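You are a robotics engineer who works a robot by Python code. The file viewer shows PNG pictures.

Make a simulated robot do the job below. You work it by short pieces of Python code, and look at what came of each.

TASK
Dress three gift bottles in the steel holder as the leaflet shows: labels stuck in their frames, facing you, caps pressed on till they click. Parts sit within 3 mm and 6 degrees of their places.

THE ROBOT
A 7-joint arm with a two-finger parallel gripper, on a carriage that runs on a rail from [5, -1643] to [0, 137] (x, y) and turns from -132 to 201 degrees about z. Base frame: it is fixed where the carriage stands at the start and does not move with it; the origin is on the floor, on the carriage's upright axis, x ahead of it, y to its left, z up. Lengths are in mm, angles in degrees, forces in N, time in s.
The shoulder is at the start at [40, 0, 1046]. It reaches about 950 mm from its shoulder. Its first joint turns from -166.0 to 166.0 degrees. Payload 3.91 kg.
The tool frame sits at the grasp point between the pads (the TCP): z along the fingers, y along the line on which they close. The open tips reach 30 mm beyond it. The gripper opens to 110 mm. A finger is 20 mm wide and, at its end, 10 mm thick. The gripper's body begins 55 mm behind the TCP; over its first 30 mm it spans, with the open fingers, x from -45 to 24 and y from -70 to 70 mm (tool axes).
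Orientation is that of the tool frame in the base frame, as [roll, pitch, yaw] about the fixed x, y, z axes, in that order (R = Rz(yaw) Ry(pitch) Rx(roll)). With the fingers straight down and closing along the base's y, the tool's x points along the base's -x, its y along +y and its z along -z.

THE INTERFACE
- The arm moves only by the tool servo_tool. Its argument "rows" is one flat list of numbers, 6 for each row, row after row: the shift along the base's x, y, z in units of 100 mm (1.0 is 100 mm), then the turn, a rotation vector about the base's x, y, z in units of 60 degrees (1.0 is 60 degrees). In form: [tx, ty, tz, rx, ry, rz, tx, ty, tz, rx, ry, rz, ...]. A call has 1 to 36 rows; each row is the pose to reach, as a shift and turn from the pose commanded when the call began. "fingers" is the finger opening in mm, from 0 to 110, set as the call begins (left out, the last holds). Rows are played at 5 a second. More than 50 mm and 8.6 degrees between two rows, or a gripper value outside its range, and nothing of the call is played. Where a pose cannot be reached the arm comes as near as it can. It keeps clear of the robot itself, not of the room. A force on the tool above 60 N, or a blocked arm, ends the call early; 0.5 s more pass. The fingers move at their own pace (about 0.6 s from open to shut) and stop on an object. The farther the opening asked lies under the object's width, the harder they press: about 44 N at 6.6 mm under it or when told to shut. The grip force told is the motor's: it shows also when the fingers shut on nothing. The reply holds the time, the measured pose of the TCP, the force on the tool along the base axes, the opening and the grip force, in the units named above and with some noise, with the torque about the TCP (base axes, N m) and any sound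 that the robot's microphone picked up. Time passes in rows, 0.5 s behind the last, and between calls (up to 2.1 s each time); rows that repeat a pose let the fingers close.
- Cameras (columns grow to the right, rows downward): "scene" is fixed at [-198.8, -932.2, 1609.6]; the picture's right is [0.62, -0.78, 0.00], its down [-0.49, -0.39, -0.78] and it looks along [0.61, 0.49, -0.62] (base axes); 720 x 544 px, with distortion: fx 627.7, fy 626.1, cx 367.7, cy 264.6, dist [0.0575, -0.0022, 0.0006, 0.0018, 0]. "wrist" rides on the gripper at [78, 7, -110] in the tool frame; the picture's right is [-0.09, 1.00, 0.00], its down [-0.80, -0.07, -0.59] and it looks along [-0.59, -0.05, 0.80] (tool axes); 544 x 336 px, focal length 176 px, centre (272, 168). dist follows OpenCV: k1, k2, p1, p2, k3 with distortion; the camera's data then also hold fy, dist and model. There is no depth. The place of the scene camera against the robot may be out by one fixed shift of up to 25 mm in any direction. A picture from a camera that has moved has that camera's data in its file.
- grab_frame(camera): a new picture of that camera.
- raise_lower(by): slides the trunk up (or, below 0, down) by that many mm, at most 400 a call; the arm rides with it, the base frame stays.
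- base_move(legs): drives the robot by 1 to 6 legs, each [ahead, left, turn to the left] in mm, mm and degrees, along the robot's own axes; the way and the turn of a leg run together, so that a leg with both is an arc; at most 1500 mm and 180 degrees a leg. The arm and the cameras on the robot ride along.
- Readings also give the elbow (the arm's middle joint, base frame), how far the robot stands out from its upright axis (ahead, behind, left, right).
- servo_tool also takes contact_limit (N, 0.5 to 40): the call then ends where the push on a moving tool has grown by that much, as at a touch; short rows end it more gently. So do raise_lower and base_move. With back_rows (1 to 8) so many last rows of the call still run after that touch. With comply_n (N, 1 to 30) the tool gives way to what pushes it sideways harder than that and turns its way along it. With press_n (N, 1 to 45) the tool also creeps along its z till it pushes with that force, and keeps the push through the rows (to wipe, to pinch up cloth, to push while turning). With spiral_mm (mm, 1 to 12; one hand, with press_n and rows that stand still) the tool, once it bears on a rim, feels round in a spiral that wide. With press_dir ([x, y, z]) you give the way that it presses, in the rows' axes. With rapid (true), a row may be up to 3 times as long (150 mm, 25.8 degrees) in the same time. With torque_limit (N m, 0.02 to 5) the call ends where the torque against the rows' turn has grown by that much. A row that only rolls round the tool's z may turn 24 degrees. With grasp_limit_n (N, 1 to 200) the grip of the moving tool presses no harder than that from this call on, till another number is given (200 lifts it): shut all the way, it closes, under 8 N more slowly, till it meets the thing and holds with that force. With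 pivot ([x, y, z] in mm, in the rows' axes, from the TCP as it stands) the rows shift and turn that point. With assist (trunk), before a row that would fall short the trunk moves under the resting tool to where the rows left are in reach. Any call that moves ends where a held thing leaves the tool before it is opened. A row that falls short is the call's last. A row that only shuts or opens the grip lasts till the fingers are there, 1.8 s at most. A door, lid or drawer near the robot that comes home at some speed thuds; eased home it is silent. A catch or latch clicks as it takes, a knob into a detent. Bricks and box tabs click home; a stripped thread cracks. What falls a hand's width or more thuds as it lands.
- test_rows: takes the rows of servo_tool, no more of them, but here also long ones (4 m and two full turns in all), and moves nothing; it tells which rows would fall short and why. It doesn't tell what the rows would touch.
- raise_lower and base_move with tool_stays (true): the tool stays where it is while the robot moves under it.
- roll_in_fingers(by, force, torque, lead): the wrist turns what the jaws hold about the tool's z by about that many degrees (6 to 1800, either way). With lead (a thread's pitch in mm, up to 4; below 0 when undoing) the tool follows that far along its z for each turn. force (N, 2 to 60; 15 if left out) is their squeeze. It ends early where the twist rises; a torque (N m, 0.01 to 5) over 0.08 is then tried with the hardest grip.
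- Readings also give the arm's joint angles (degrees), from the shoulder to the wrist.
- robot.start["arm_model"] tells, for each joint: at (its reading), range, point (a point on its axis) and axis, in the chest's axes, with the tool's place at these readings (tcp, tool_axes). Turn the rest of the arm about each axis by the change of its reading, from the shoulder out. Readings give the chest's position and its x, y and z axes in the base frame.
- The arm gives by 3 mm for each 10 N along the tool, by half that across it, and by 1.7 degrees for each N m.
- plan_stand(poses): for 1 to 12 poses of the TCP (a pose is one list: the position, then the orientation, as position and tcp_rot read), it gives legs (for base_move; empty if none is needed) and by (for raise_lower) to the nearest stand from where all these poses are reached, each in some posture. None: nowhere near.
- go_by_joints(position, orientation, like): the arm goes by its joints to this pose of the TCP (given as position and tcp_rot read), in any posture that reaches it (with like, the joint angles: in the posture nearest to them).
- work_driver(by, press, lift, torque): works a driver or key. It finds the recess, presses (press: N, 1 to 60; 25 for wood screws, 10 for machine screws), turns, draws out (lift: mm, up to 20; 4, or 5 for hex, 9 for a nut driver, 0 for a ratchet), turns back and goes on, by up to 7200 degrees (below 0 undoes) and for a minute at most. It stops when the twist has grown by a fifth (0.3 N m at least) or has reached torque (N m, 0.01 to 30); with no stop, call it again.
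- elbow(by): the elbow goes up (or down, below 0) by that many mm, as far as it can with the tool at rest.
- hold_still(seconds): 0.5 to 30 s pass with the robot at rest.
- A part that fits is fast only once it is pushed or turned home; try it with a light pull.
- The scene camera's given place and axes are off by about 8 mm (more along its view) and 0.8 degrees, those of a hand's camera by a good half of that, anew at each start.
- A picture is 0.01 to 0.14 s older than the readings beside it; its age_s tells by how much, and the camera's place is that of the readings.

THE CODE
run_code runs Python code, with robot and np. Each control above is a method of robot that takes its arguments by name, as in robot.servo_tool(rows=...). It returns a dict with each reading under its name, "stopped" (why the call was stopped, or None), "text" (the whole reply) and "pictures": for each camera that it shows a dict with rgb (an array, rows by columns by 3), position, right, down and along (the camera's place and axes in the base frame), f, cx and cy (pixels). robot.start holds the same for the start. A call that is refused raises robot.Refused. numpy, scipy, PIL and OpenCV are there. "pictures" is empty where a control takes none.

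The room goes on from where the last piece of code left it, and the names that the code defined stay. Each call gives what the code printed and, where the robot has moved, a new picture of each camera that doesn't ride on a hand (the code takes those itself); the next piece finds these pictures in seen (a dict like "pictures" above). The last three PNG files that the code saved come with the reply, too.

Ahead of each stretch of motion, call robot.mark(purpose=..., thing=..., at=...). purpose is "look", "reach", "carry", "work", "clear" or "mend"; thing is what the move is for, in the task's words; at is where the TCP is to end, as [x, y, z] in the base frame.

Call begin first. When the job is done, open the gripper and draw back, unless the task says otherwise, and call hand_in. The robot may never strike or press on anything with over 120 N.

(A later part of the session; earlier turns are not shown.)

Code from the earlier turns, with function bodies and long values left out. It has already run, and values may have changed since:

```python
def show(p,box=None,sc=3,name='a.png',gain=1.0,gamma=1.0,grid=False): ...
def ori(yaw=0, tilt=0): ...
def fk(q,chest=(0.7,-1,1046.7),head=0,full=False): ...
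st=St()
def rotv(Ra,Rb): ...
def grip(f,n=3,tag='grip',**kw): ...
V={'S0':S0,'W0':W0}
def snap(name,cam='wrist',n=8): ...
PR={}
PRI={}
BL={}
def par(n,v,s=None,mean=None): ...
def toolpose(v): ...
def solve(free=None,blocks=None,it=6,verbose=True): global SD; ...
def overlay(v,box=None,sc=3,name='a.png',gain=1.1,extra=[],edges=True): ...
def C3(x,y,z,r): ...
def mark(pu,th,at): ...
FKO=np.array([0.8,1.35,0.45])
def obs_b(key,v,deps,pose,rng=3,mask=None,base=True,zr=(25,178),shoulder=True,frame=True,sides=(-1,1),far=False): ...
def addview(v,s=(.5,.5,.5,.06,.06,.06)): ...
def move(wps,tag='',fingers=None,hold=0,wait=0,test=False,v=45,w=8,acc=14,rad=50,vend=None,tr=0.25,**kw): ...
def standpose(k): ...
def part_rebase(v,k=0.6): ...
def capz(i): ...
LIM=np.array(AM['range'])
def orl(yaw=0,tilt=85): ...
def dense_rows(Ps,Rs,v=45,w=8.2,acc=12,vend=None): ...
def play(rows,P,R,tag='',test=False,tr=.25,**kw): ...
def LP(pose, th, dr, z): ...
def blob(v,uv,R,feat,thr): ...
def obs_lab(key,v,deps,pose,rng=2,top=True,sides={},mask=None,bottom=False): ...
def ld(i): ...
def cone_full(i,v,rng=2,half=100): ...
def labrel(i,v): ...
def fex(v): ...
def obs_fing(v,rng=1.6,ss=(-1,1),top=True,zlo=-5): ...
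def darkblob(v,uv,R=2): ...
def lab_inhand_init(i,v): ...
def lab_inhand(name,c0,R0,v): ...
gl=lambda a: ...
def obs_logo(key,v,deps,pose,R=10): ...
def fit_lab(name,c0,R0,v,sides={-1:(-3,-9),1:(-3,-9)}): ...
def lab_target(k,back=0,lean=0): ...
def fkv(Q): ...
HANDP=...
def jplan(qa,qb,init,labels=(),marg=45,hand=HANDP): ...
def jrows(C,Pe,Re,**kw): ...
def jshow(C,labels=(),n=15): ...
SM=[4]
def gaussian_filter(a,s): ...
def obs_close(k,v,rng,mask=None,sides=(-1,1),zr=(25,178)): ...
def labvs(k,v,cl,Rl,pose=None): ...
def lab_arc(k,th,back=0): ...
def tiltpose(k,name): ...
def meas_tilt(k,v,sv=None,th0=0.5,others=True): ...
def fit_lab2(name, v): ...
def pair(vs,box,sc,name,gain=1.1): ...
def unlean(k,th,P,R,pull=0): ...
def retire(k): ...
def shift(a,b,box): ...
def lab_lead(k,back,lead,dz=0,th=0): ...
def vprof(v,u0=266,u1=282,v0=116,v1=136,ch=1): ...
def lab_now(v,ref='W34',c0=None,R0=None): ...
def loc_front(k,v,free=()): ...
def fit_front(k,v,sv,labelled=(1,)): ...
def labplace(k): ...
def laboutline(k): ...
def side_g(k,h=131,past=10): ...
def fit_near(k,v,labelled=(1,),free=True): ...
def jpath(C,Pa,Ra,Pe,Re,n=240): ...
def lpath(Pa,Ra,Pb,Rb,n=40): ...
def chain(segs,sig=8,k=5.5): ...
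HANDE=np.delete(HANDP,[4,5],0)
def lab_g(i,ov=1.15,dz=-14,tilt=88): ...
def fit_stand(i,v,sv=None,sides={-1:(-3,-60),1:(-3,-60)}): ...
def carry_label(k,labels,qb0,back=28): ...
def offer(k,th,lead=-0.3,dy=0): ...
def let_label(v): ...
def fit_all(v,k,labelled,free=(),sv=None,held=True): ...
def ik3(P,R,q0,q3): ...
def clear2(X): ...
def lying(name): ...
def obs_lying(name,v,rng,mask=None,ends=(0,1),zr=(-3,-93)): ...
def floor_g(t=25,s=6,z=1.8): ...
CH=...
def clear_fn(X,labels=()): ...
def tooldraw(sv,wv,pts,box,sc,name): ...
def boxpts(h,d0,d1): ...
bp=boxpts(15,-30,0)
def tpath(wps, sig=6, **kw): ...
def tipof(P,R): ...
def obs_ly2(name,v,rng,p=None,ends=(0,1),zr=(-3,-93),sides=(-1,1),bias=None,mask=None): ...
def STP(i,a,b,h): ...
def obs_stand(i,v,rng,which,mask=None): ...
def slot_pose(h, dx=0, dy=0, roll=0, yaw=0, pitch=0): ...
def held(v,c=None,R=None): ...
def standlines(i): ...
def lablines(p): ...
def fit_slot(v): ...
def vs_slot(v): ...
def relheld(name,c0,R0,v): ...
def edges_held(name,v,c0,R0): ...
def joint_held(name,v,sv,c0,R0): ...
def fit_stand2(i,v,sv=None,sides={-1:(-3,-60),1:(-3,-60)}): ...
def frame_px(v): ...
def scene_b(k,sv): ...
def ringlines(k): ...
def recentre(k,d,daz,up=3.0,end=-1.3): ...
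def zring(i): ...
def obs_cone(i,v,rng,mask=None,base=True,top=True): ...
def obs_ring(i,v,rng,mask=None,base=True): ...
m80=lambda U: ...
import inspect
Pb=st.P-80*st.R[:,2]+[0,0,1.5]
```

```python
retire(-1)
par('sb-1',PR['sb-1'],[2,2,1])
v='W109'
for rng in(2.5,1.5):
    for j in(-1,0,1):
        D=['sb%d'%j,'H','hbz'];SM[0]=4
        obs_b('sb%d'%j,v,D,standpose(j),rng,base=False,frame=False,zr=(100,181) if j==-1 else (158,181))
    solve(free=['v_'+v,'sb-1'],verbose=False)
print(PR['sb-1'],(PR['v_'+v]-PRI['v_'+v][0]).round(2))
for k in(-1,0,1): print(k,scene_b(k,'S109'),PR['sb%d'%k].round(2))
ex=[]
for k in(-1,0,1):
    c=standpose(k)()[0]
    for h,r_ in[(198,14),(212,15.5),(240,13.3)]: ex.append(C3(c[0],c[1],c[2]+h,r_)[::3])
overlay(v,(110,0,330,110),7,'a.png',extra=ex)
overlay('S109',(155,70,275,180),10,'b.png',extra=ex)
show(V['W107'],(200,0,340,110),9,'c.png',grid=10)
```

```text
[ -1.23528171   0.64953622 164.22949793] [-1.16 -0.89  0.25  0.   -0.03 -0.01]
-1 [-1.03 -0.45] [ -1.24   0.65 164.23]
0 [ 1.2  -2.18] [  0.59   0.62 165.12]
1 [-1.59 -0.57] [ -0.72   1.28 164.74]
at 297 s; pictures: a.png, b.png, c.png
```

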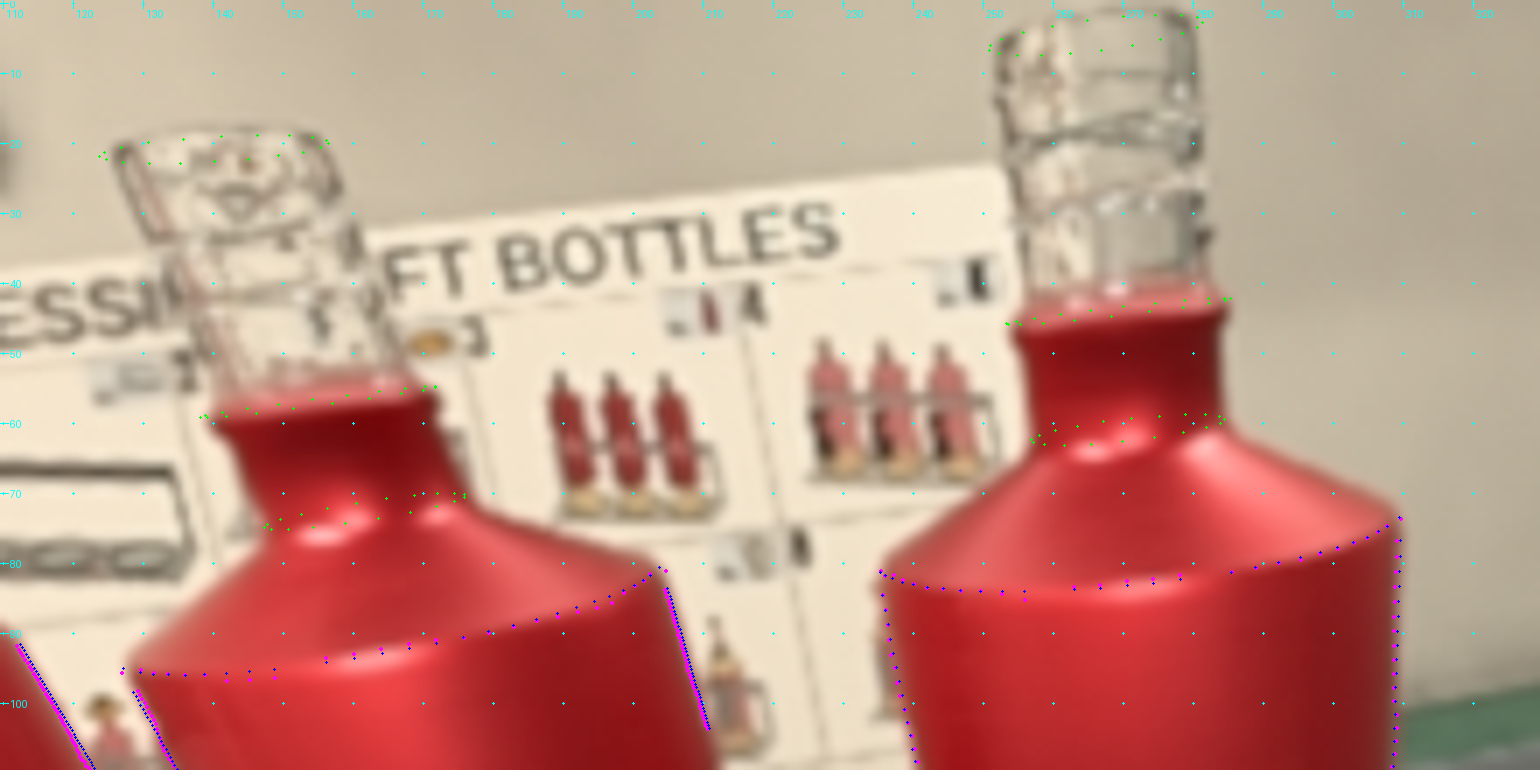

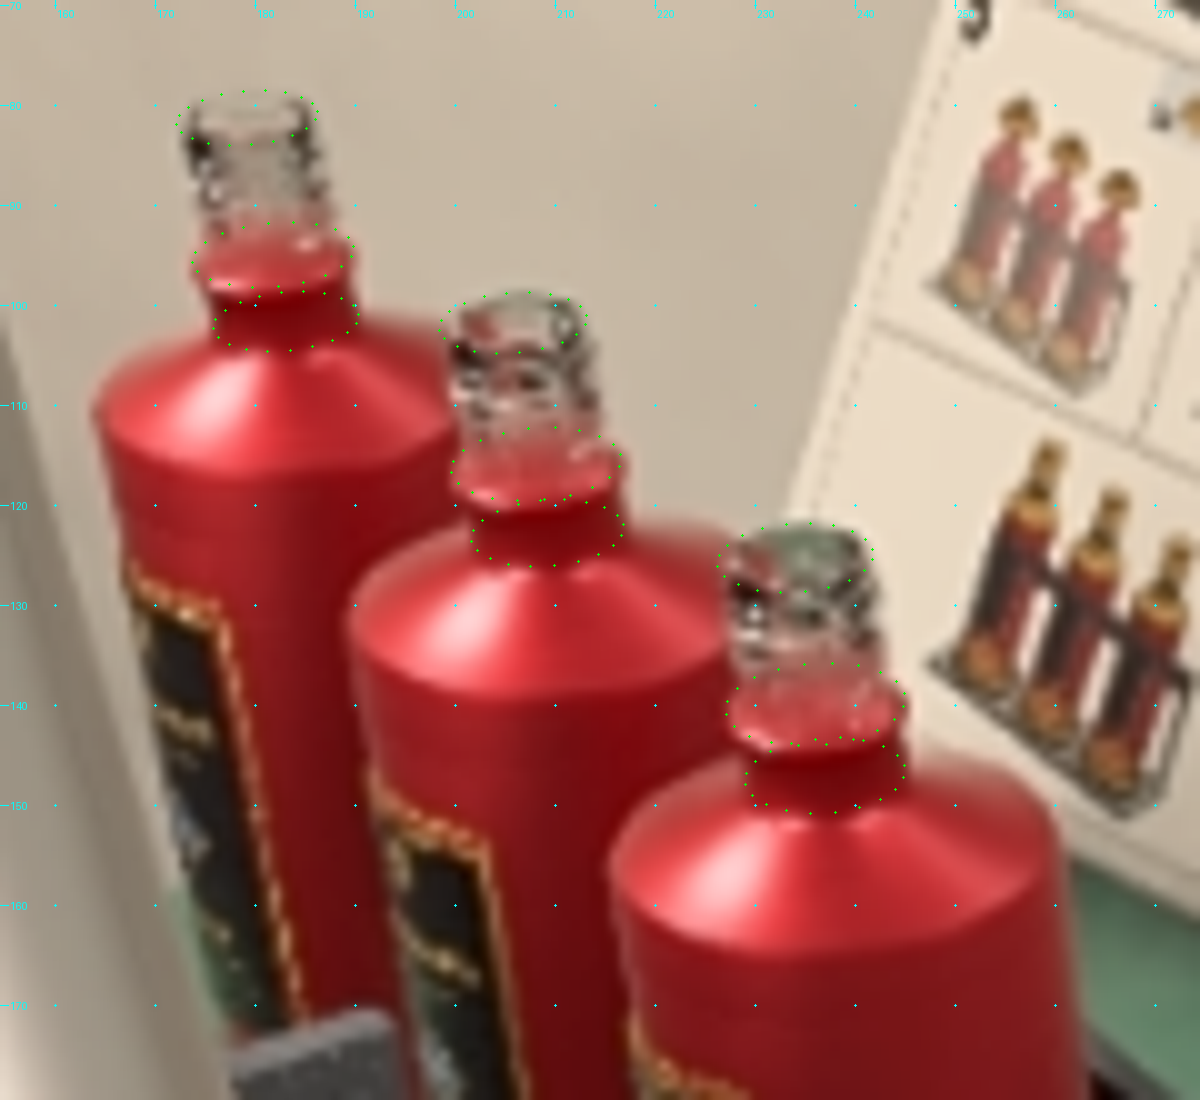

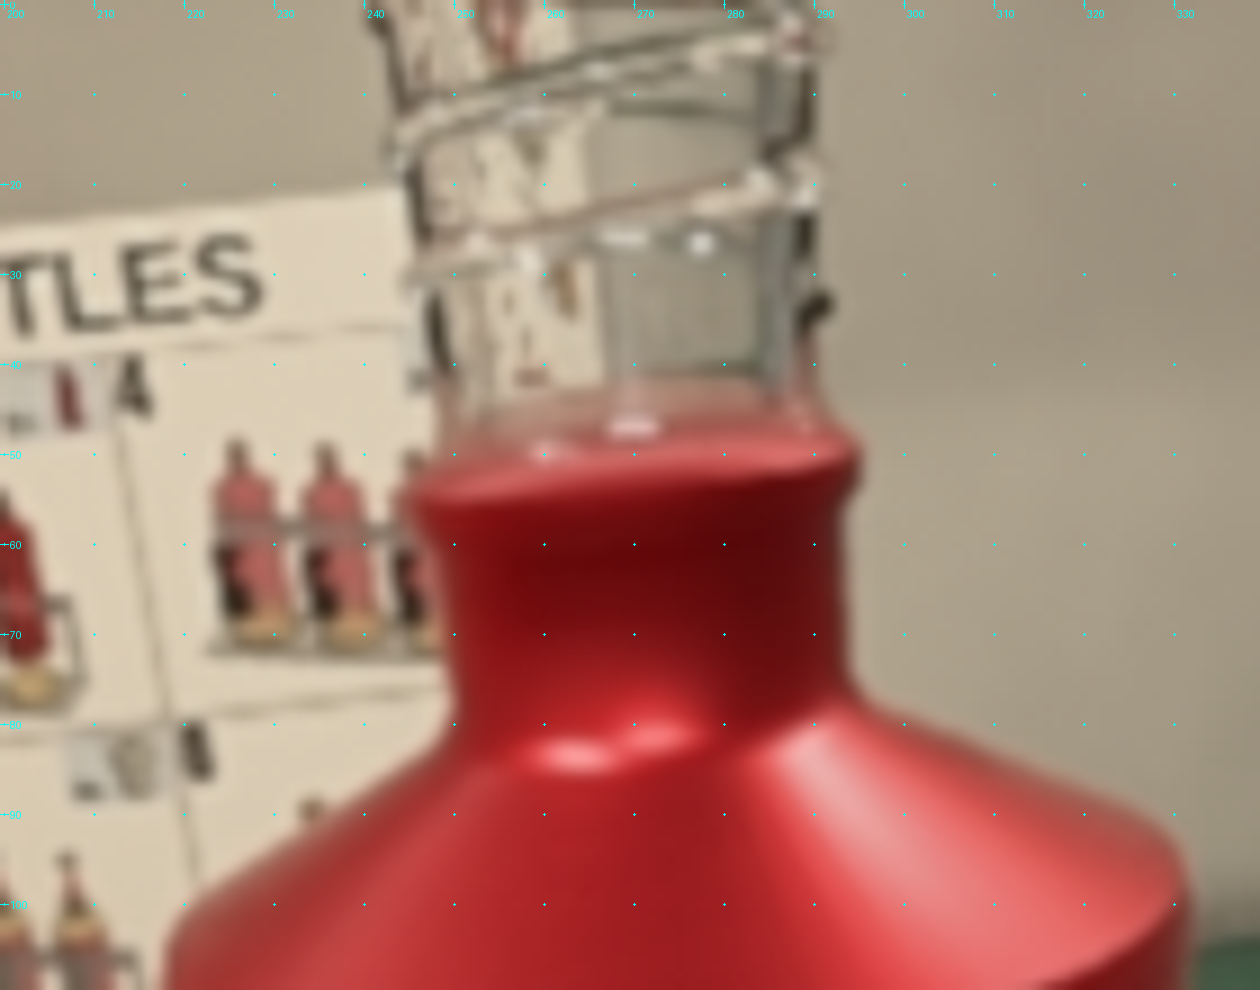

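```python
print(LIM, HANDE)
for i,(tag,P,R,r) in enumerate(st.log):
    if r['joint angles'] is not None and R[2,2]<-0.9 and i%6==0: print(i,tag,P.round(0),'x',R[:,0].round(2),np.round(r['joint angles']),r['chest position'])
print(bp.round(0))
```

```text
[[-164.  164.]
 [ -84.  118.]
 [-147.  147.]
 [   2.  147.]
 [-164.  164.]
 [-115.  115.]
 [-172.  172.]] [[   0.    0.   30.]
 [   0.   35.   28.]
 [   0.  -35.   28.]
 [  22.    0.   32.]
 [   0.   70.  -55.]
 [   0.  -70.  -55.]
 [ -45.    0.  -70.]
 [ -45.    0. -105.]
 [  95.    0. -110.]
 [ -45.    0. -205.]
 [   0.   45. -205.]
 [   0.  -45. -205.]]
0 a [ 420. -375. 1070.] x [-0.97  0.   -0.26] [ 27.  21. -28.  98.  26.  57. -65.] [0.8, -1.1, 1046.7]
6 set [508.  76. 900.] x [-0.94  0.26 -0.21] [-48.  47.  -2.  78. -12.  50.  70.] [0.2, -362.5, 1046.2]
12 set [477. -33. 900.] x [-0.94  0.27 -0.21] [-43.  35.  -3. 102. -14.  37.  67.] [0.2, -362.5, 1046.2]
18 set [ 447. -146.  900.] x [-0.94  0.26 -0.2 ] [-36.  25.  -4. 120. -15.  28.  60.] [0.2, -362.5, 1046.2]
24 set [ 506.   82. 1111.] x [-0.68  0.66 -0.34] [-42.  43.  16.  54. -30.  88. 101.] [-0.3, -361.8, 1046.4]
30 clear [ 454.  -39. 1162.] x [-0.93 -0.1  -0.34] [  0.  15.  52.  95. -29.  63.  54.] [-0.6, -362.1, 1046.5]
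90 lay [ 673. -564.  887.] x [-0.58  0.69  0.42] [  5.  62. -10.  53.  24.  86.  33.] [1.6, -519.3, 1044.5]
[[ 112.  -10. -123.]
 [  88.  -12. -141.]
 [ 112.  -10. -123.]
 [ 112.  -10. -123.]
 [  94.  -12.  -99.]
 [  94.  -12.  -99.]
 [ 109.   20. -123.]
 [  85.   18. -141.]
 [ 109.   20. -123.]
 [  88.  -12. -141.]
 [  91.   18.  -99.]
 [  70.  -14. -117.]
 [ 109.  -10. -120.]
 [  85.  -12. -138.]
 [ 108.  -10. -126.]
 [ 111.   -6. -123.]
 [  90.  -12. -102.]
 [  93.   -8.  -99.]
 [ 106.   20. -120.]
 [  82.   17. -138.]
 [ 105.   19. -126.]
 [  87.   -8. -141.]
 [  88.   18. -102.]
 [  69.  -10. -117.]
 [ 106.  -11. -116.]
 [  83.  -13. -134.]
 [ 105.  -11. -128.]
 [ 111.   -2. -123.]
 [  87.  -12. -104.]
 [  93.   -3.  -99.]
 [ 104.   19. -116.]
 [  80.   17. -134.]
 [ 102.   19. -128.]
 [  87.   -4. -141.]
 [  84.   18. -104.]
 [  69.   -5. -117.]
 [ 104.  -11. -113.]
 [  80.  -13. -131.]
 [ 101.  -11. -131.]
 [ 110.    3. -123.]
 [  83.  -13. -107.]
 [  92.    1.  -99.]
 [ 101.   19. -113.]
 [  77.   17. -131.]
 [  99.   19. -131.]
 [  87.    1. -141.]
 [  81.   17. -107.]
 [  69.   -1. -117.]
 [ 101.  -11. -110.]
 [  77.  -13. -128.]
 [  98.  -11. -134.]
 [ 110.    7. -123.]
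 [  80.  -13. -110.]
 [  92.    5.  -99.]
 [  99.   19. -109.]
 [  75.   17. -127.]
 [  95.   19. -133.]
 [  86.    5. -141.]
 [  77.   17. -109.]
 [  68.    3. -117.]
 [  99.  -11. -106.]
 [  75.  -13. -124.]
 [  94.  -12. -136.]
 [ 110.   11. -123.]
 [  77.  -13. -112.]
 [  92.   10.  -99.]
 [  96.   19. -106.]
 [  72.   17. -124.]
 [  92.   18. -136.]
 [  86.    9. -141.]
 [  74.   17. -112.]
 [  68.    7. -117.]
 [  96.  -12. -103.]
 [  72.  -14. -121.]
 [  91.  -12. -139.]
 [ 109.   16. -123.]
 [  73.  -14. -115.]
 [  91.   14.  -99.]
 [  93.   18. -103.]
 [  70.   16. -121.]
 [  88.   18. -139.]
 [  85.   13. -141.]
 [  70.   16. -115.]
 [  67.   12. -117.]
 [  94.  -12.  -99.]
 [  70.  -14. -117.]
 [  88.  -12. -141.]
 [ 109.   20. -123.]
 [  70.  -14. -117.]
 [  91.   18.  -99.]
 [  91.   18.  -99.]
 [  67.   16. -117.]
 [  85.   18. -141.]
 [  85.   18. -141.]
 [  67.   16. -117.]
 [  67.   16. -117.]]
at 297 s; pictures: none, as the robot has not moved
```

```python
CH0=CH.copy()
tg={'cone0':(500.8,-371.7,899),'cone2':(501.5,-601.5,899),'rg0':(428.7,-394.7,888),'rg2':(631,-127,885),'p2':(366,-778,895),'cap1':(579,-771,895),'cap2':(382,-880,895)}
for k,n in((1,'L'),(0,'M'),(-1,'R')):
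    c=standpose(k)()[0];tg[n+'hi']=(c[0],c[1],1185);tg[n+'lo']=(c[0],c[1],1096)
for ch in[(1.5,-340,1045),(1.5,-340,1145),(1.5,-400,1145)]:
    CH=np.array(ch);print(ch)
    for n,p in tg.items():
        out=[]
        for f,q7 in((ori,20),(orl,-150)):
            az=np.degrees(np.arctan2(p[1]-CH[1],p[0]-40))
            q=ik3(np.array(p,float),f(0,0),[az,30,0,90,0,60,q7],0)
            P,R=fk(q,CH);out.append((q.round(0).astype(int).tolist(),round(np.linalg.norm(P+FKO-p),1)))
        print('  ',n,out)
CH=CH0
```

```text
(1.5, -340, 1045)
   cone0 [([4, 27, 0, 115, 0, 38, -4], np.float64(0.0)), ([4, 27, 0, 115, 0, 38, -184], np.float64(0.0))]
   cone2 [([30, 35, 0, 100, 0, 44, -30], np.float64(0.0)), ([30, 35, 0, 100, 0, 44, -210], np.float64(0.0))]
   rg0 [([8, 22, 0, 128, 0, 30, -8], np.float64(0.0)), ([8, 22, 0, 128, 0, 30, -188], np.float64(0.0))]
   rg2 [([-20, 49, 0, 77, 0, 55, 20], np.float64(0.0)), ([-20, 49, 0, 77, 0, 55, -160], np.float64(0.0))]
   p2 [([54, 37, 0, 97, 0, 46, -54], np.float64(0.0)), ([-126, -49, 0, 287, 180, 58, -234], np.float64(0.0))]
   cap1 [([39, 59, 0, 55, 0, 66, -39], np.float64(0.0)), ([39, 59, 0, 55, 0, 66, -219], np.float64(0.0))]
   cap2 [([58, 50, 0, 73, -180, -58, 122], np.float64(0.0)), ([-122, -61, 0, 311, 0, -70, -58], np.float64(0.0))]
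   Lhi [([-41, 40, 0, 44, 0, 96, 41], np.float64(0.0)), ([-41, 40, 0, 44, 0, 96, -139], np.float64(0.0))]
   Llo [([-41, 38, 0, 61, 0, 81, 41], np.float64(0.0)), ([-41, 38, 0, 61, 0, 81, -139], np.float64(0.0))]
   Mhi [([-35, 21, 0, 74, 0, 85, 35], np.float64(0.0)), ([-35, 21, 0, 74, 0, 85, -145], np.float64(0.0))]
   Mlo [([-35, 23, 0, 86, 0, 71, 35], np.float64(0.0)), ([-35, 23, 0, 86, 0, 71, -145], np.float64(0.0))]
   Rhi [([-25, 8, 0, 92, 0, 80, 25], np.float64(0.0)), ([-25, 8, 0, 92, 0, 80, -155], np.float64(0.0))]
   Rlo [([-25, 10, 0, 103, 0, 66, 25], np.float64(0.0)), ([-25, 10, 0, 103, 0, 66, -155], np.float64(0.0))]
(1.5, -340, 1145)
   cone0 [([4, 40, 0, 115, 0, 25, -4], np.float64(0.0)), ([4, 40, 0, 115, 0, 25, -184], np.float64(0.0))]
   cone2 [([30, 46, 0, 101, 0, 34, -30], np.float64(0.0)), ([30, 46, 0, 101, 0, 34, -210], np.float64(0.0))]
   rg0 [([8, 36, 0, 128, 0, 16, -8], np.float64(0.0)), ([8, 36, 0, 128, 0, 16, -188], np.float64(0.0))]
   rg2 [([-20, 58, 0, 77, 0, 46, 20], np.float64(0.0)), ([-20, 58, 0, 77, 0, 46, -160], np.float64(0.0))]
   p2 [([54, 48, 0, 97, 0, 35, -54], np.float64(0.0)), ([-126, -59, 0, 286, 180, 47, -234], np.float64(0.0))]
   cap1 [([39, 67, 0, 55, 0, 58, -39], np.float64(0.0)), ([39, 67, 0, 55, 0, 58, -219], np.float64(0.0))]
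   cap2 [([58, 59, 0, 73, 0, 48, -58], np.float64(0.0)), ([-122, -70, 0, 311, 0, -60, -58], np.float64(0.0))]
   Lhi [([-41, 38, 0, 62, 0, 79, 41], np.float64(0.0)), ([-41, 38, 0, 62, 0, 79, -139], np.float64(0.0))]
   Llo [([-41, 41, 0, 71, 0, 67, 41], np.float64(0.0)), ([-41, 41, 0, 71, 0, 67, -139], np.float64(0.0))]
   Mhi [([-35, 23, 0, 87, 0, 70, 35], np.float64(0.0)), ([-35, 23, 0, 87, 0, 70, -145], np.float64(0.0))]
   Mlo [([-35, 28, 0, 95, 0, 57, 35], np.float64(0.0)), ([-35, 28, 0, 95, 0, 57, -145], np.float64(0.0))]
   Rhi [([-25, 11, 0, 105, 0, 64, 25], np.float64(0.0)), ([-25, 11, 0, 105, 0, 64, -155], np.float64(0.0))]
   Rlo [([-25, 17, 0, 112, 0, 51, 25], np.float64(0.0)), ([-25, 17, 0, 112, 0, 51, -155], np.float64(0.0))]
(1.5, -400, 1145)
   cone0 [([-3, 40, 0, 115, 0, 25, 3], np.float64(0.0)), ([-3, 40, 0, 115, 0, 25, -177], np.float64(0.0))]
   cone2 [([24, 43, 0, 106, 0, 30, -24], np.float64(0.0)), ([24, 43, 0, 106, 0, 30, -204], np.float64(0.0))]
   rg0 [([-1, 36, 0, 129, 0, 15, 1], np.float64(0.0)), ([-1, 36, 0, 129, 0, 15, -179], np.float64(0.0))]
   rg2 [([-25, 61, 0, 70, 0, 49, 25], np.float64(0.0)), ([-25, 61, 0, 70, 0, 49, -155], np.float64(0.0))]
   p2 [([50, 43, 0, 107, 0, 29, -50], np.float64(0.0)), ([-130, -55, 0, 276, 180, 41, -230], np.float64(0.0))]
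   cap1 [([35, 61, 0, 68, 0, 51, -35], np.float64(0.0)), ([35, 61, 0, 68, 0, 51, -215], np.float64(0.0))]
   cap2 [([55, 52, 0, 87, 0, 41, -55], np.float64(0.0)), ([-125, -64, 0, 297, 180, 53, -235], np.float64(0.0))]
   Lhi [([-45, 48, 0, 46, 0, 87, 45], np.float64(0.0)), ([-45, 48, 0, 46, 0, 87, -135], np.float64(0.0))]
   Llo [([-45, 49, 0, 57, 0, 74, 45], np.float64(0.0)), ([-45, 49, 0, 57, 0, 74, -135], np.float64(0.0))]
   Mhi [([-40, 29, 0, 79, 0, 73, 40], np.float64(0.0)), ([-40, 29, 0, 79, 0, 73, -140], np.float64(0.0))]
   Mlo [([-40, 33, 0, 86, 0, 61, 40], np.float64(0.0)), ([-40, 33, 0, 86, 0, 61, -140], np.float64(0.0))]
   Rhi [([-32, 15, 0, 99, 0, 66, 32], np.float64(0.0)), ([-32, 15, 0, 99, 0, 66, -148], np.float64(0.0))]
   Rlo [([-32, 21, 0, 106, 0, 53, 32], np.float64(0.0)), ([-32, 21, 0, 106, 0, 53, -148], np.float64(0.0))]
at 297 s; pictures: none, as the robot has not moved
```

```python
qa=np.array(st.last['joint angles'],float)
print(qa)
Pc=np.array([*PR['cone0'],855.3+14+30.2])
for yaw in(-16,-35):
    Rc=ori(yaw,0);Ppre=Pc+[0,0,45]
    qb=ik3(Ppre,Rc,[-18,28,0,110,0,42,34],0);print(qb.round(0))
    init=[qa+(qb-qa)*t for t in(.2,.4,.6,.8)]
    C=jplan(qa,qb,init,(),45,hand=HANDE);print(type(C),np.shape(C))
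    HANDP_=HANDP;HANDP=HANDE;jshow(C);HANDP=HANDP_
```

```text
[ -60.6   42.4   18.8  112.9   84.9 -101.6  153.5]
[-18.  25.  -0. 109.  -0.  46.  34.]
<class 'numpy.ndarray'> (6, 7)
[ -61.   42.   19.  113.   85. -102.  154.] tip [ 383. -126. 1003.] z [ 0.96 -0.27  0.  ] clear 27.0
[-63.  37.  17. 121.  86. -94. 146.] tip [ 363. -142.  997.] z [ 0.98 -0.19 -0.08] clear 42.0
[-64.  31.  15. 128.  87. -85. 136.] tip [ 357. -164.  992.] z [ 0.97 -0.13 -0.19] clear 46.0
[-63.  25.  13. 133.  86. -74. 125.] tip [ 360. -186.  985.] z [ 0.95 -0.08 -0.31] clear 46.0
[-61.  19.  11. 138.  83. -63. 113.] tip [ 368. -205.  977.] z [ 0.9  -0.02 -0.43] clear 45.0
[-57.  14.   8. 141.  78. -50. 102.] tip [ 380. -222.  969.] z [ 0.84  0.05 -0.54] clear 44.0
[-51.  11.   5. 142.  72. -37.  90.] tip [ 396. -236.  963.] z [ 0.77  0.12 -0.63] clear 44.0
[-45.   8.   2. 142.  64. -25.  80.] tip [ 413. -250.  959.] z [ 0.69  0.19 -0.7 ] clear 46.0
[-39.   7.  -1. 140.  55. -12.  70.] tip [ 428. -265.  957.] z [ 0.6   0.26 -0.76] clear 45.0
[-33.   8.  -2. 137.  45.   0.  62.] tip [ 442. -282.  955.] z [ 0.5   0.29 -0.81] clear 46.0
[-28.   9.  -3. 132.  35.  12.  55.] tip [ 454. -297.  954.] z [ 0.39  0.3  -0.87] clear 47.0
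[-24.  12.  -3. 126.  25.  23.  50.] tip [ 465. -314.  952.] z [ 0.28  0.27 -0.92] clear 48.0
[-22.  15.  -3. 120.  16.  32.  45.] tip [ 477. -333.  946.] z [ 0.17  0.2  -0.96] clear 46.0
[-20.  20.  -2. 114.   8.  40.  40.] tip [ 489. -353.  934.] z [ 0.08  0.11 -0.99] clear 40.0
[-18.  25.  -0. 109.  -0.  46.  34.] tip [ 501. -372.  914.] z [ 0.  0. -1.] clear 20.0
[-18.  25.  -0. 109.  -0.  46.  53.]
<class 'numpy.ndarray'> (6, 7)
[ -61.   42.   19.  113.   85. -102.  154.] tip [ 383. -126. 1003.] z [ 0.96 -0.27  0.  ] clear 27.0
[-63.  34.  17. 121.  83. -95. 142.] tip [ 367. -129. 1036.] z [ 0.99 -0.15 -0.03] clear 42.0
[-64.  24.  15. 126.  81. -87. 129.] tip [ 364. -141. 1066.] z [ 1.   -0.05 -0.08] clear 46.0
[-63.  15.  13. 131.  80. -77. 116.] tip [ 371. -157. 1092.] z [ 0.99  0.03 -0.15] clear 47.0
[-61.   7.  10. 134.  78. -65. 103.] tip [ 384. -175. 1112.] z [ 0.97  0.11 -0.22] clear 44.0
[-57.  -0.   7. 137.  74. -52.  92.] tip [ 400. -193. 1124.] z [ 0.94  0.19 -0.29] clear 43.0
[-51.  -5.   5. 138.  68. -39.  83.] tip [ 418. -212. 1126.] z [ 0.9   0.27 -0.35] clear 43.0
[-45.  -8.   2. 139.  60. -26.  75.] tip [ 433. -232. 1117.] z [ 0.84  0.34 -0.43] clear 50.0
[-38.  -8.   0. 138.  52. -12.  70.] tip [ 444. -253. 1100.] z [ 0.76  0.38 -0.53] clear 62.0
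[-32.  -6.  -2. 136.  43.   0.  66.] tip [ 453. -273. 1076.] z [ 0.66  0.4  -0.64] clear 67.0
[-27.  -2.  -2. 132.  33.  12.  63.] tip [ 461. -292. 1047.] z [ 0.53  0.38 -0.76] clear 81.0
[-24.   4.  -3. 127.  24.  23.  60.] tip [ 469. -311. 1016.] z [ 0.39  0.32 -0.87] clear 74.0
[-21.  10.  -2. 120.  15.  32.  58.] tip [ 479. -331.  983.] z [ 0.24  0.23 -0.94] clear 82.0
[-19.  18.  -1. 114.   7.  40.  56.] tip [ 491. -352.  949.] z [ 0.11  0.11 -0.99] clear 54.0
[-18.  25.  -0. 109.  -0.  46.  53.] tip [ 501. -372.  914.] z [-0.  0. -1.] clear 20.0
at 297 s; pictures: none, as the robot has not moved
```

```python
Rc=ori(-16,0);Ppre=Pc+[0,0,38]
qb=ik3(Ppre,Rc,[-18,28,0,110,0,42,34],0)
C=jplan(qa,qb,[qa+(qb-qa)*t for t in(.2,.4,.6,.8)],(),48,hand=HANDE)
HANDP_=HANDP;HANDP=HANDE;jshow(C);HANDP=HANDP_
rows,P,R=dense_rows(*jpath(C,st.P,st.R,Ppre,Rc),v=40,w=7.5)
play(rows,P,R,'swing',test=True)
for i,(tag,P_,R_,r) in enumerate(st.log[-75:]): print(tag,P_.round(0),np.round(r['joint angles']).astype(int).tolist())
```

```text
[ -61.   42.   19.  113.   85. -102.  154.] tip [ 383. -126. 1003.] z [ 0.96 -0.27  0.  ] clear 27.0
[ -64.   38.   17.  114.   83. -101.  136.] tip [ 372. -111. 1048.] z [ 0.98 -0.21  0.05] clear 45.0
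[ -65.   35.   14.  113.   79. -102.  116.] tip [ 378. -104. 1090.] z [ 0.97 -0.18  0.14] clear 50.0
[ -65.   33.   11.  112.   74. -102.   96.] tip [ 401. -101. 1130.] z [ 0.96 -0.16  0.23] clear 49.0
[-63.  31.   7. 111.  66. -99.  80.] tip [ 437. -101. 1167.] z [ 0.94 -0.12  0.32] clear 46.0
[-58.  29.   5. 111.  55. -93.  71.] tip [ 483. -101. 1198.] z [ 0.93 -0.03  0.37] clear 47.0
[-52.  26.   3. 112.  43. -81.  70.] tip [ 530. -101. 1219.] z [0.92 0.14 0.37] clear 37.0
[-45.  22.   2. 113.  29. -67.  74.] tip [ 567. -106. 1221.] z [0.91 0.32 0.28] clear 44.0
[-38.  18.   2. 115.  16. -50.  79.] tip [ 588. -122. 1197.] z [0.88 0.47 0.1 ] clear 49.0
[-32.  15.   2. 117.   5. -33.  84.] tip [ 592. -154. 1155.] z [ 0.84  0.52 -0.15] clear 57.0
[-28.  12.   3. 119.  -3. -18.  83.] tip [ 581. -193. 1107.] z [ 0.78  0.49 -0.4 ] clear 46.0
[-26.  11.   3. 120.  -8.  -3.  78.] tip [ 561. -234. 1059.] z [ 0.69  0.39 -0.61] clear 67.0
[-24.  12.   3. 119.  -9.  11.  67.] tip [ 541. -278. 1011.] z [ 0.55  0.25 -0.8 ] clear 56.0
[-21.  17.   2. 116.  -6.  27.  53.] tip [ 521. -325.  960.] z [ 0.33  0.1  -0.94] clear 61.0
[-18.  26.  -0. 109.  -0.  45.  34.] tip [ 501. -372.  907.] z [ 0.  0. -1.] clear 13.0
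swing 33 rows every row is in reach
pull [451.  94. 998.] [-54, 49, 19, 94, 80, -93, 140]
back [445.  96. 998.] [-55, 50, 18, 94, 79, -94, 141]
touch [456.  92. 998.] [-54, 50, 18, 94, 78, -93, 141]
pull [453.  93. 998.] [-54, 50, 18, 94, 78, -94, 141]
lean [ 460.   90. 1001.] [-54, 49, 18, 94, 79, -93, 140]
press [ 460.   90. 1001.] [-54, 49, 18, 94, 78, -93, 140]
pull [453.  92. 998.] [-54, 50, 18, 94, 79, -94, 141]
pull [449.  94. 998.] [-54, 50, 18, 94, 79, -94, 141]
to M [410. -16. 998.] [-52, 39, 18, 120, 78, -95, 156]
touch [421. -19. 997.] [-51, 39, 17, 120, 76, -94, 156]
pull [417. -18. 997.] [-51, 39, 17, 120, 77, -94, 156]
to L [448.  96. 997.] [-56, 50, 17, 94, 78, -96, 142]
touch [455.  94. 999.] [-56, 51, 16, 93, 78, -96, 142]
press [455.  94. 999.] [-55, 51, 16, 93, 78, -95, 141]
unload [459.  93. 999.] [-55, 51, 16, 93, 77, -95, 142]
pull [453.  94. 996.] [-56, 51, 16, 93, 77, -97, 142]
offer [458.  93. 999.] [-55, 51, 16, 93, 78, -95, 141]
press [458.  93. 999.] [-55, 51, 16, 93, 78, -95, 141]
clear [429. 102. 999.] [-57, 51, 18, 94, 79, -98, 142]
to bottle [496.  80. 997.] [-52, 51, 15, 92, 74, -92, 141]
grip [496.  80. 997.] [-52, 51, 15, 92, 74, -92, 141]
shift [493.  80. 997.] [-52, 51, 15, 94, 73, -91, 142]
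shift [491.  81. 995.] [-52, 51, 15, 94, 73, -92, 142]
open [492.  81. 995.] [-52, 51, 15, 94, 73, -92, 142]
to label [ 568. -761.  960.] [47, 49, -5, 103, 126, 74, 25]
at label [ 602. -761.  939.] [46, 53, -4, 97, 128, 71, 25]
grip [ 602. -761.  939.] [46, 53, -4, 97, 128, 71, 25]
carry [ 395.  -12. 1005.] [-41, 41, 33, 121, 75, -104, 154]
offer [ 426.  -21. 1009.] [-38, 40, 32, 121, 73, -98, 152]
press [ 426.  -21. 1009.] [-38, 39, 32, 120, 72, -98, 152]
clear [ 397.  -13. 1009.] [-40, 40, 34, 122, 76, -101, 153]
to label [ 658. -762.  960.] [33, 56, -17, 88, 135, 71, 36]
at label [ 692. -761.  939.] [31, 61, -17, 82, 137, 68, 36]
grip [ 692. -761.  938.] [31, 61, -17, 82, 137, 69, 36]
carry [ 367. -127. 1004.] [-48, 30, 20, 143, 77, -95, 169]
offer [ 395. -133. 1008.] [-44, 28, 18, 141, 73, -90, 166]
press [ 395. -133. 1008.] [-44, 28, 18, 141, 73, -90, 166]
clear [ 365. -126. 1008.] [-47, 28, 21, 143, 78, -92, 167]
to aisle [110.  72. 504.] [-63, 102, 25, 103, 20, -86, 161]
base [110. -85. 504.] [-63, 102, 26, 102, 20, -85, 161]
trunk [111. -85. 105.] [-63, 102, 26, 102, 20, -85, 161]
at label [167. -18.  33.] [-59, 100, 26, 81, 43, -38, 136]
grip [167. -19.  33.] [-58, 100, 26, 81, 43, -37, 136]
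trunk [168. -18. 435.] [-59, 100, 25, 81, 43, -37, 136]
up [ 574. -479. 1024.] [-35, 51, -46, 70, 9, 97, 132]
lay [ 673. -564.  887.] [5, 62, -10, 53, 24, 86, 33]
regrip [ 637. -521.  884.] [-55, 61, -58, 105, -1, 13, 75]
grip [ 637. -520.  883.] [-55, 61, -58, 105, -1, 13, 75]
over stand [ 561. -769.  982.] [16, 60, -14, 47, -2, 112, -31]
insert [ 562. -771.  978.] [17, 60, -14, 47, -2, 111, -31]
dip [ 563. -774.  978.] [18, 61, -13, 45, 0, 112, -32]
insert [ 563. -761.  957.] [14, 59, -16, 53, -3, 104, -26]
swing [ 480. -761.  962.] [49, 38, 3, 136, 133, 84, 3]
at label [ 513. -760.  940.] [47, 43, 5, 131, 136, 83, 2]
grip [ 512. -760.  940.] [47, 43, 5, 131, 136, 83, 2]
loosen [ 512. -760.  940.] [47, 43, 5, 131, 136, 83, 2]
trim [ 512. -760.  940.] [47, 43, 5, 131, 136, 83, 2]
grip [ 512. -760.  940.] [47, 43, 5, 131, 136, 83, 2]
carry [ 371. -128. 1006.] [-52, 42, 26, 116, 78, -103, 153]
touch [ 392. -132. 1007.] [-50, 42, 26, 115, 77, -100, 151]
pull [ 390. -132. 1006.] [-50, 42, 26, 115, 77, -100, 151]
offer [ 394. -133. 1008.] [-49, 41, 26, 115, 77, -99, 151]
press [ 394. -133. 1008.] [-49, 41, 26, 115, 77, -99, 151]
unload [ 394. -133. 1009.] [-49, 41, 26, 115, 77, -99, 151]
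pull [ 389. -132. 1007.] [-50, 42, 25, 116, 77, -100, 152]
still [ 389. -132. 1007.] [-50, 41, 25, 116, 77, -100, 152]
offer [ 394. -133. 1008.] [-49, 41, 26, 115, 77, -99, 151]
press [ 394. -133. 1008.] [-49, 41, 26, 115, 77, -98, 151]
open [ 397. -134. 1008.] [-50, 41, 26, 116, 77, -99, 151]
clear [ 391. -133. 1009.] [-49, 41, 26, 116, 77, -98, 151]
clear [ 389. -132. 1007.] [-50, 41, 26, 116, 78, -99, 151]
to bottle [ 432. -142. 1004.] [-48, 42, 22, 114, 73, -98, 151]
grip [ 433. -142. 1004.] [-48, 42, 22, 114, 73, -98, 151]
shift [ 430. -141. 1003.] [-48, 43, 22, 112, 75, -99, 151]
back [ 354. -119. 1005.] [-61, 42, 19, 113, 85, -102, 154]
at 297 s; pictures: scene
```

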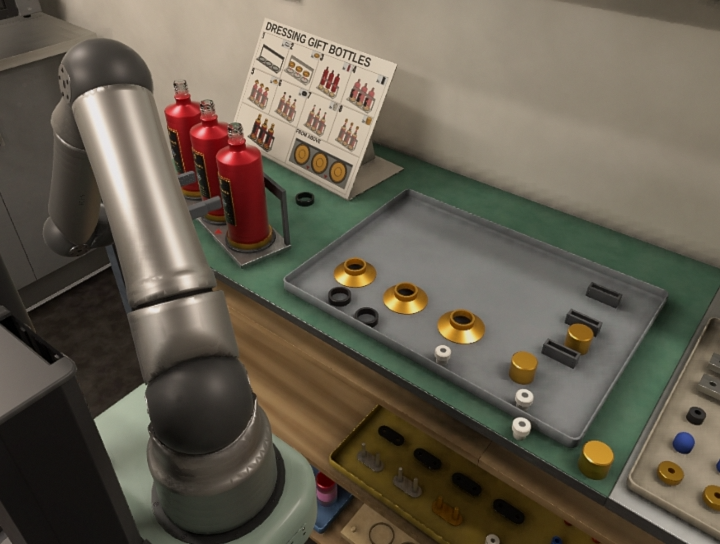

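```python
Rc=ori(-16,0);Ppre=Pc+[0,0,45]
qb=ik3(Ppre,Rc,[-18,28,0,110,0,42,34],0)
C=jplan(qa,qb,[qa+(qb-qa)*t for t in(.2,.4,.6,.8)],(),45,hand=HANDE)
rows,P,R=dense_rows(*jpath(C,st.P,st.R,Ppre,Rc),v=40,w=7.5)
tips=P+30*R[:,:,2];print(tips[::3].round(0))
assert tips[:,2].max()<1010
t=play(rows,P,R,'swing',test=True)
assert 'every row' in t['text']
mark('reach','gold shoulder cone',Pc)
r=play(rows,P,R,'to cone0',fingers=60.)
snap('W110');addview('W110')
overlay('W110',None,2.5,'a.png',extra=[C3(*PR['cone0'],855.8,40.4),C3(*PR['cone0'],877.3,18.3)])
```

```text
[[ 380. -128. 1004.]
 [ 359. -151.  996.]
 [ 359. -187.  986.]
 [ 376. -217.  972.]
 [ 402. -242.  961.]
 [ 428. -266.  957.]
 [ 449. -292.  955.]
 [ 467. -317.  951.]
 [ 486. -348.  938.]
 [ 500. -370.  917.]]
swing 29 rows every row is in reach
to cone0 t 303.4 [ 501.8 -372.   944.1] d [ 1.  -0.3 -0.4] dr [0.3 0.  0.2] F [0.2, -0.2, 0.2] M [-0.01, 0.0, 0.0] gap 60.5 gf 0.1 q [-37, 27, -24, 109, 15, 47, 20]
at 303 s; pictures: scene, a.png
```

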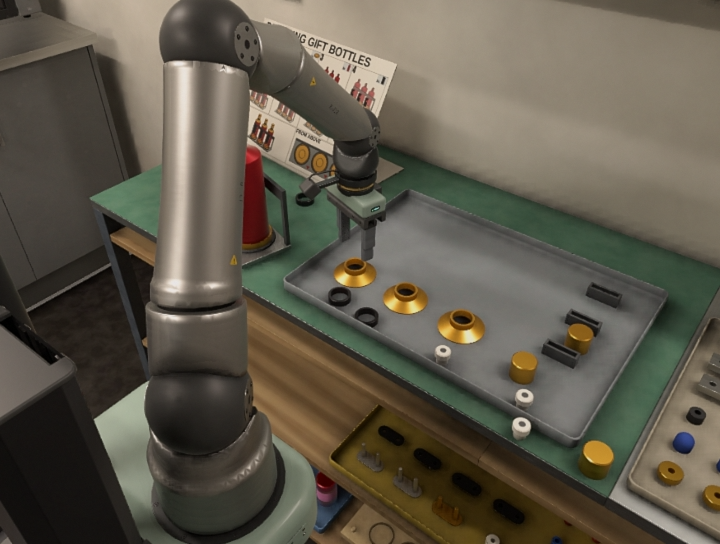

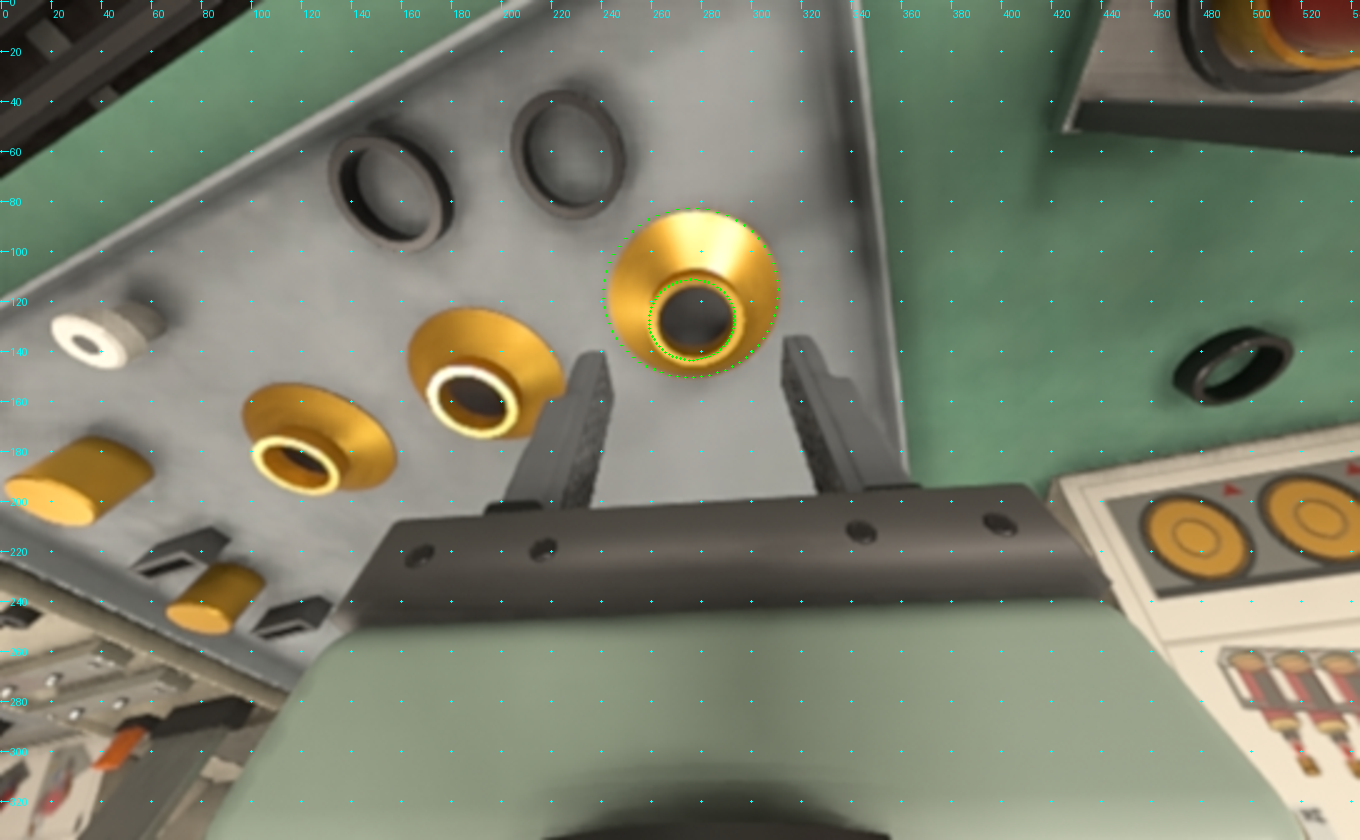

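```python
v='W110'
for rng in(3,1.8):
    for i in(0,1,2): obs_cone(i,v,rng)
    for i in(0,1,2): obs_ring(i,v,rng+.5)
    solve(free=['v_'+v],verbose=False)
print((PR['v_'+v]-PRI['v_'+v][0]).round(2))
overlay(v,(120,25,330,185),7,'a.png')
overlay(v,(440,110,544,180),10,'b.png')
P_,R_=toolpose(v);print(P_,st.P,rotv(st.R,R_))
print([k for k in BL if k.startswith('cone0')],[k for k in BL if k.startswith('rg')])
```

```text
[-1.3  -1.36  0.5   0.07 -0.04 -0.11]
[ 500.51388555 -373.35490353  944.63682481] [ 501.08712099 -371.76417778  944.41043557] [ 0.30338674 -0.03013338  0.03746233]
['cone0base@S2', 'cone0top@S2', 'cone0base@W2', 'cone0top@W2', 'cone0base@W1', 'cone0top@W1', 'cone0base@W3', 'cone0base@W4', 'cone0base@W7', 'cone0base@W31', 'cone0base@W84', 'cone0in@W84', 'cone0out@W84', 'cone0cb@W84', 'cone0mid@W84', 'cone0base@W80', 'cone0in@W80', 'cone0out@W80', 'cone0cb@W80', 'cone0mid@W80', 'cone0base@W110', 'cone0in@W110', 'cone0out@W110', 'cone0cb@W110', 'cone0mid@W110'] ['rg-1fo@W5', 'rg-1no@W5', 'rg-1fi@W5', 'rg-1ni@W5', 'rg0fo@W5', 'rg0no@W5', 'rg0fi@W5', 'rg0ni@W5', 'rg-1fo@W9', 'rg-1no@W9', 'rg-1fi@W9', 'rg-1ni@W9', 'rg-1fo@W10', 'rg-1no@W10', 'rg-1fi@W10', 'rg-1ni@W10', 'rg0base@W84', 'rg0midn@W84', 'rg0inf@W84', 'rg0sil-1@W84', 'rg0sil1@W84', 'rg0base@W80', 'rg0midn@W80', 'rg0inf@W80', 'rg0sil-1@W80', 'rg0sil1@W80', 'rg0base@W71', 'rg0midn@W71', 'rg0inf@W71', 'rg0sil-1@W71', 'rg0sil1@W71', 'rg0base@S106', 'rg0midn@S106', 'rg0inf@S106', 'rg0sil-1@S106', 'rg0sil1@S106', 'rg1base@W84', 'rg1midn@W84', 'rg1inf@W84', 'rg1sil-1@W84', 'rg1sil1@W84', 'rg1base@W80', 'rg1midn@W80', 'rg1inf@W80', 'rg1sil-1@W80', 'rg1sil1@W80', 'rg1base@W71', 'rg1midn@W71', 'rg1inf@W71', 'rg1sil-1@W71', 'rg1sil1@W71', 'rg1midn@S106', 'rg1sil-1@S106', 'rg1sil1@S106', 'rg2base@S106', 'rg2midn@S106',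 'rg2inf@S106', 'rg2sil-1@S106', 'rg2sil1@S106', 'rg0base@W110', 'rg0midn@W110', 'rg0inf@W110', 'rg0sil-1@W110', 'rg0sil1@W110', 'rg1base@W110', 'rg1midn@W110', 'rg1inf@W110', 'rg1sil-1@W110', 'rg1sil1@W110', 'rg2base@W110', 'rg2midn@W110', 'rg2inf@W110', 'rg2sil-1@W110', 'rg2sil1@W110']
at 303 s; pictures: a.png, b.png
```

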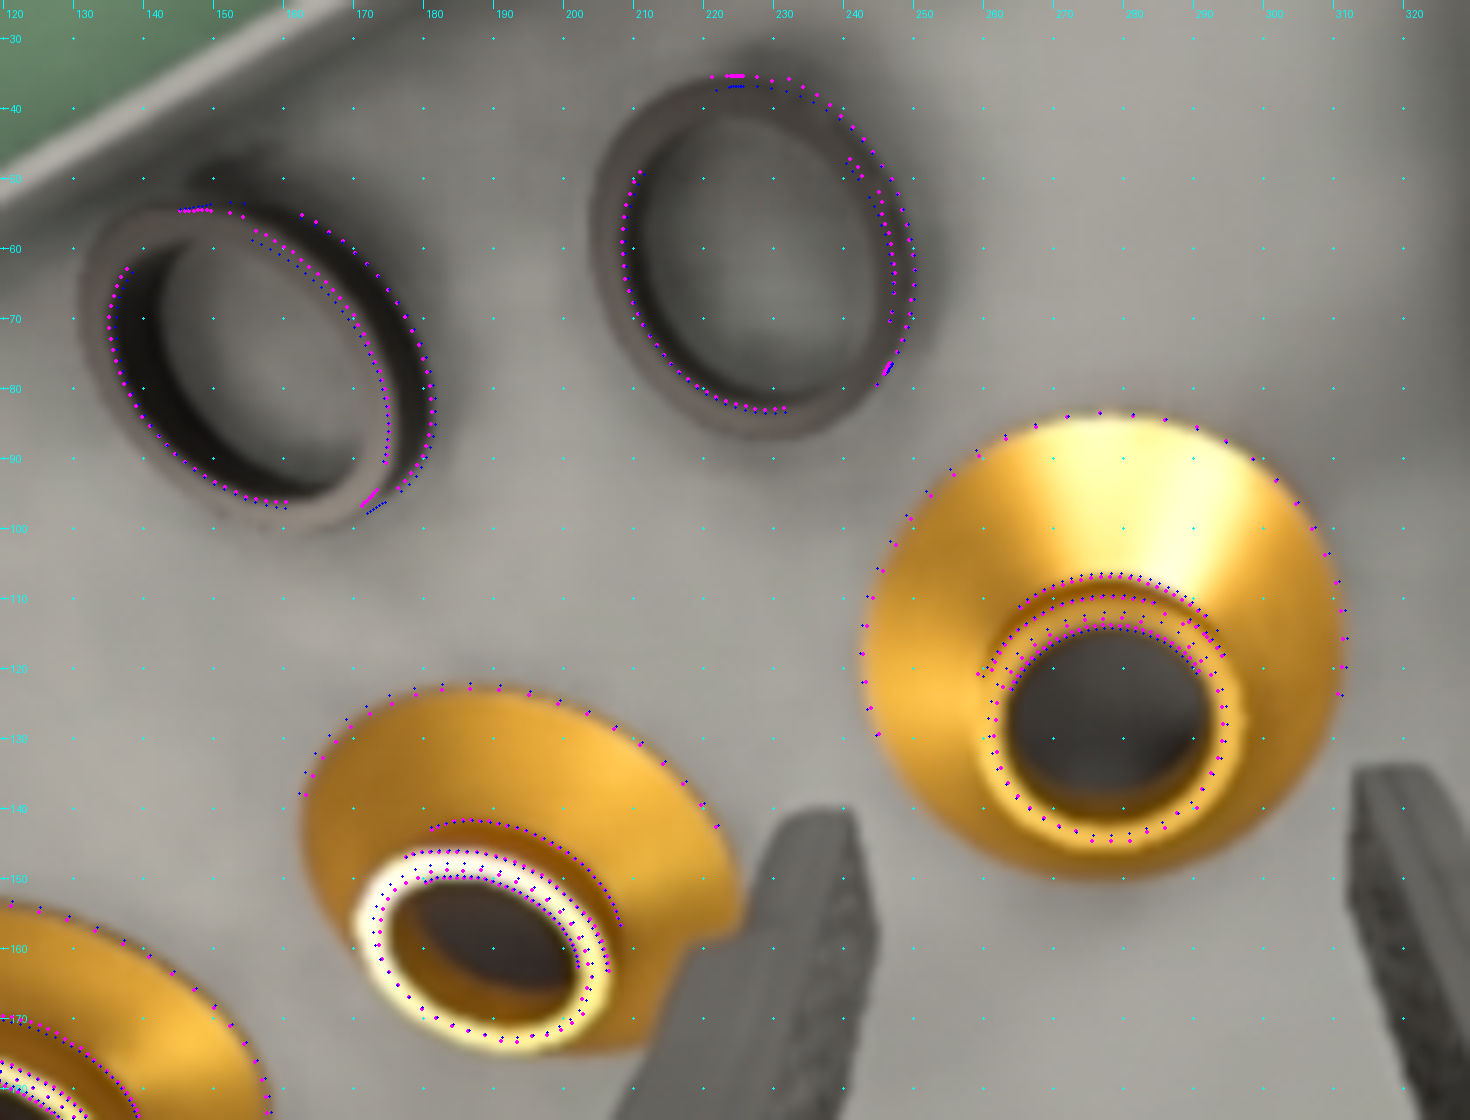

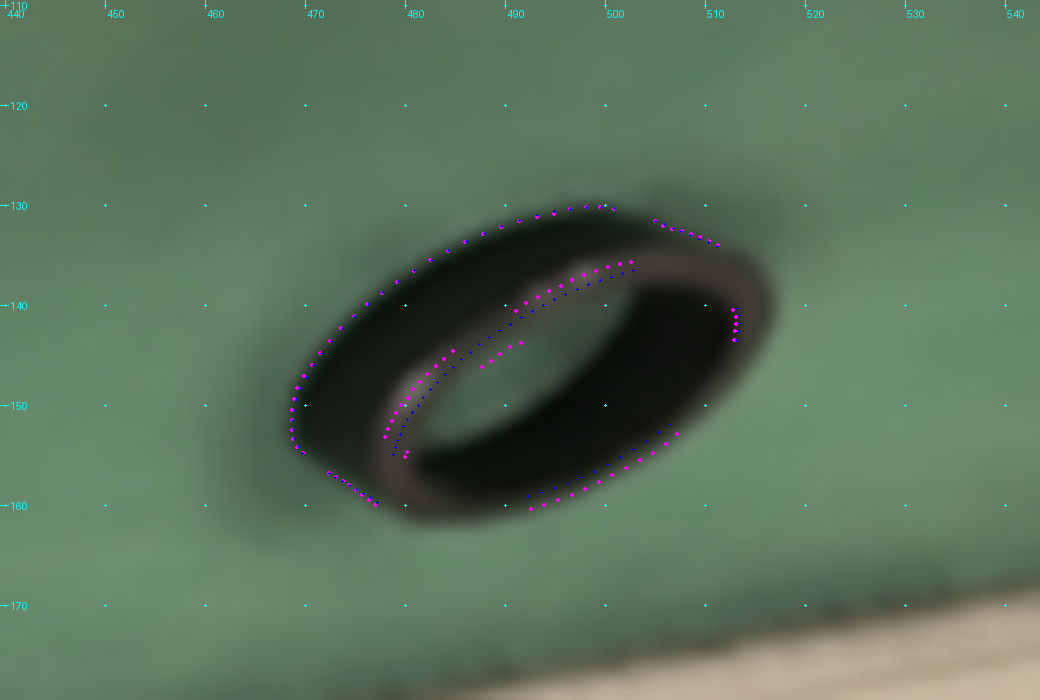

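```python
part_rebase(v,0.6)
Pc=np.array([*PR['cone0'],855.3+14+30.2])
r=move([(Pc,Rc)],'at cone0',v=25,vend=(8,5))
r=grip(0,5,grasp_limit_n=25)
snap('W111');addview('W111')
v='W111'
overlay(v,(200,70,350,200),8,'a.png',extra=[C3(*PR['cone0'],855.8,40.4),C3(*PR['cone0'],877.3,18.3)])
```

```text
at cone0 t 304.9 [ 501.3 -369.6  899. ] d [ 0.5  2.1 -0.5] dr [-0.1 -0.4  0.1] F [1.3, -1.0, 0.1] M [0.05, -0.03, -0.02] gap 60.5 gf 0.1 q [-36, 32, -22, 110, 18, 41, 19]  
grip t 306.8 [ 502.  -370.2  899.4] d [1.  0.9 0. ] dr [-0.3  0.1  0.1] F [-0.6, 0.1, -0.7] M [0.0, -0.02, 0.01] gap 38.7 gf 21.0 q [-36, 32, -23, 110, 17, 42, 19]  ['mean force: [-0.08, -0.03, 0.04]']
at 307 s; pictures: scene, a.png
```

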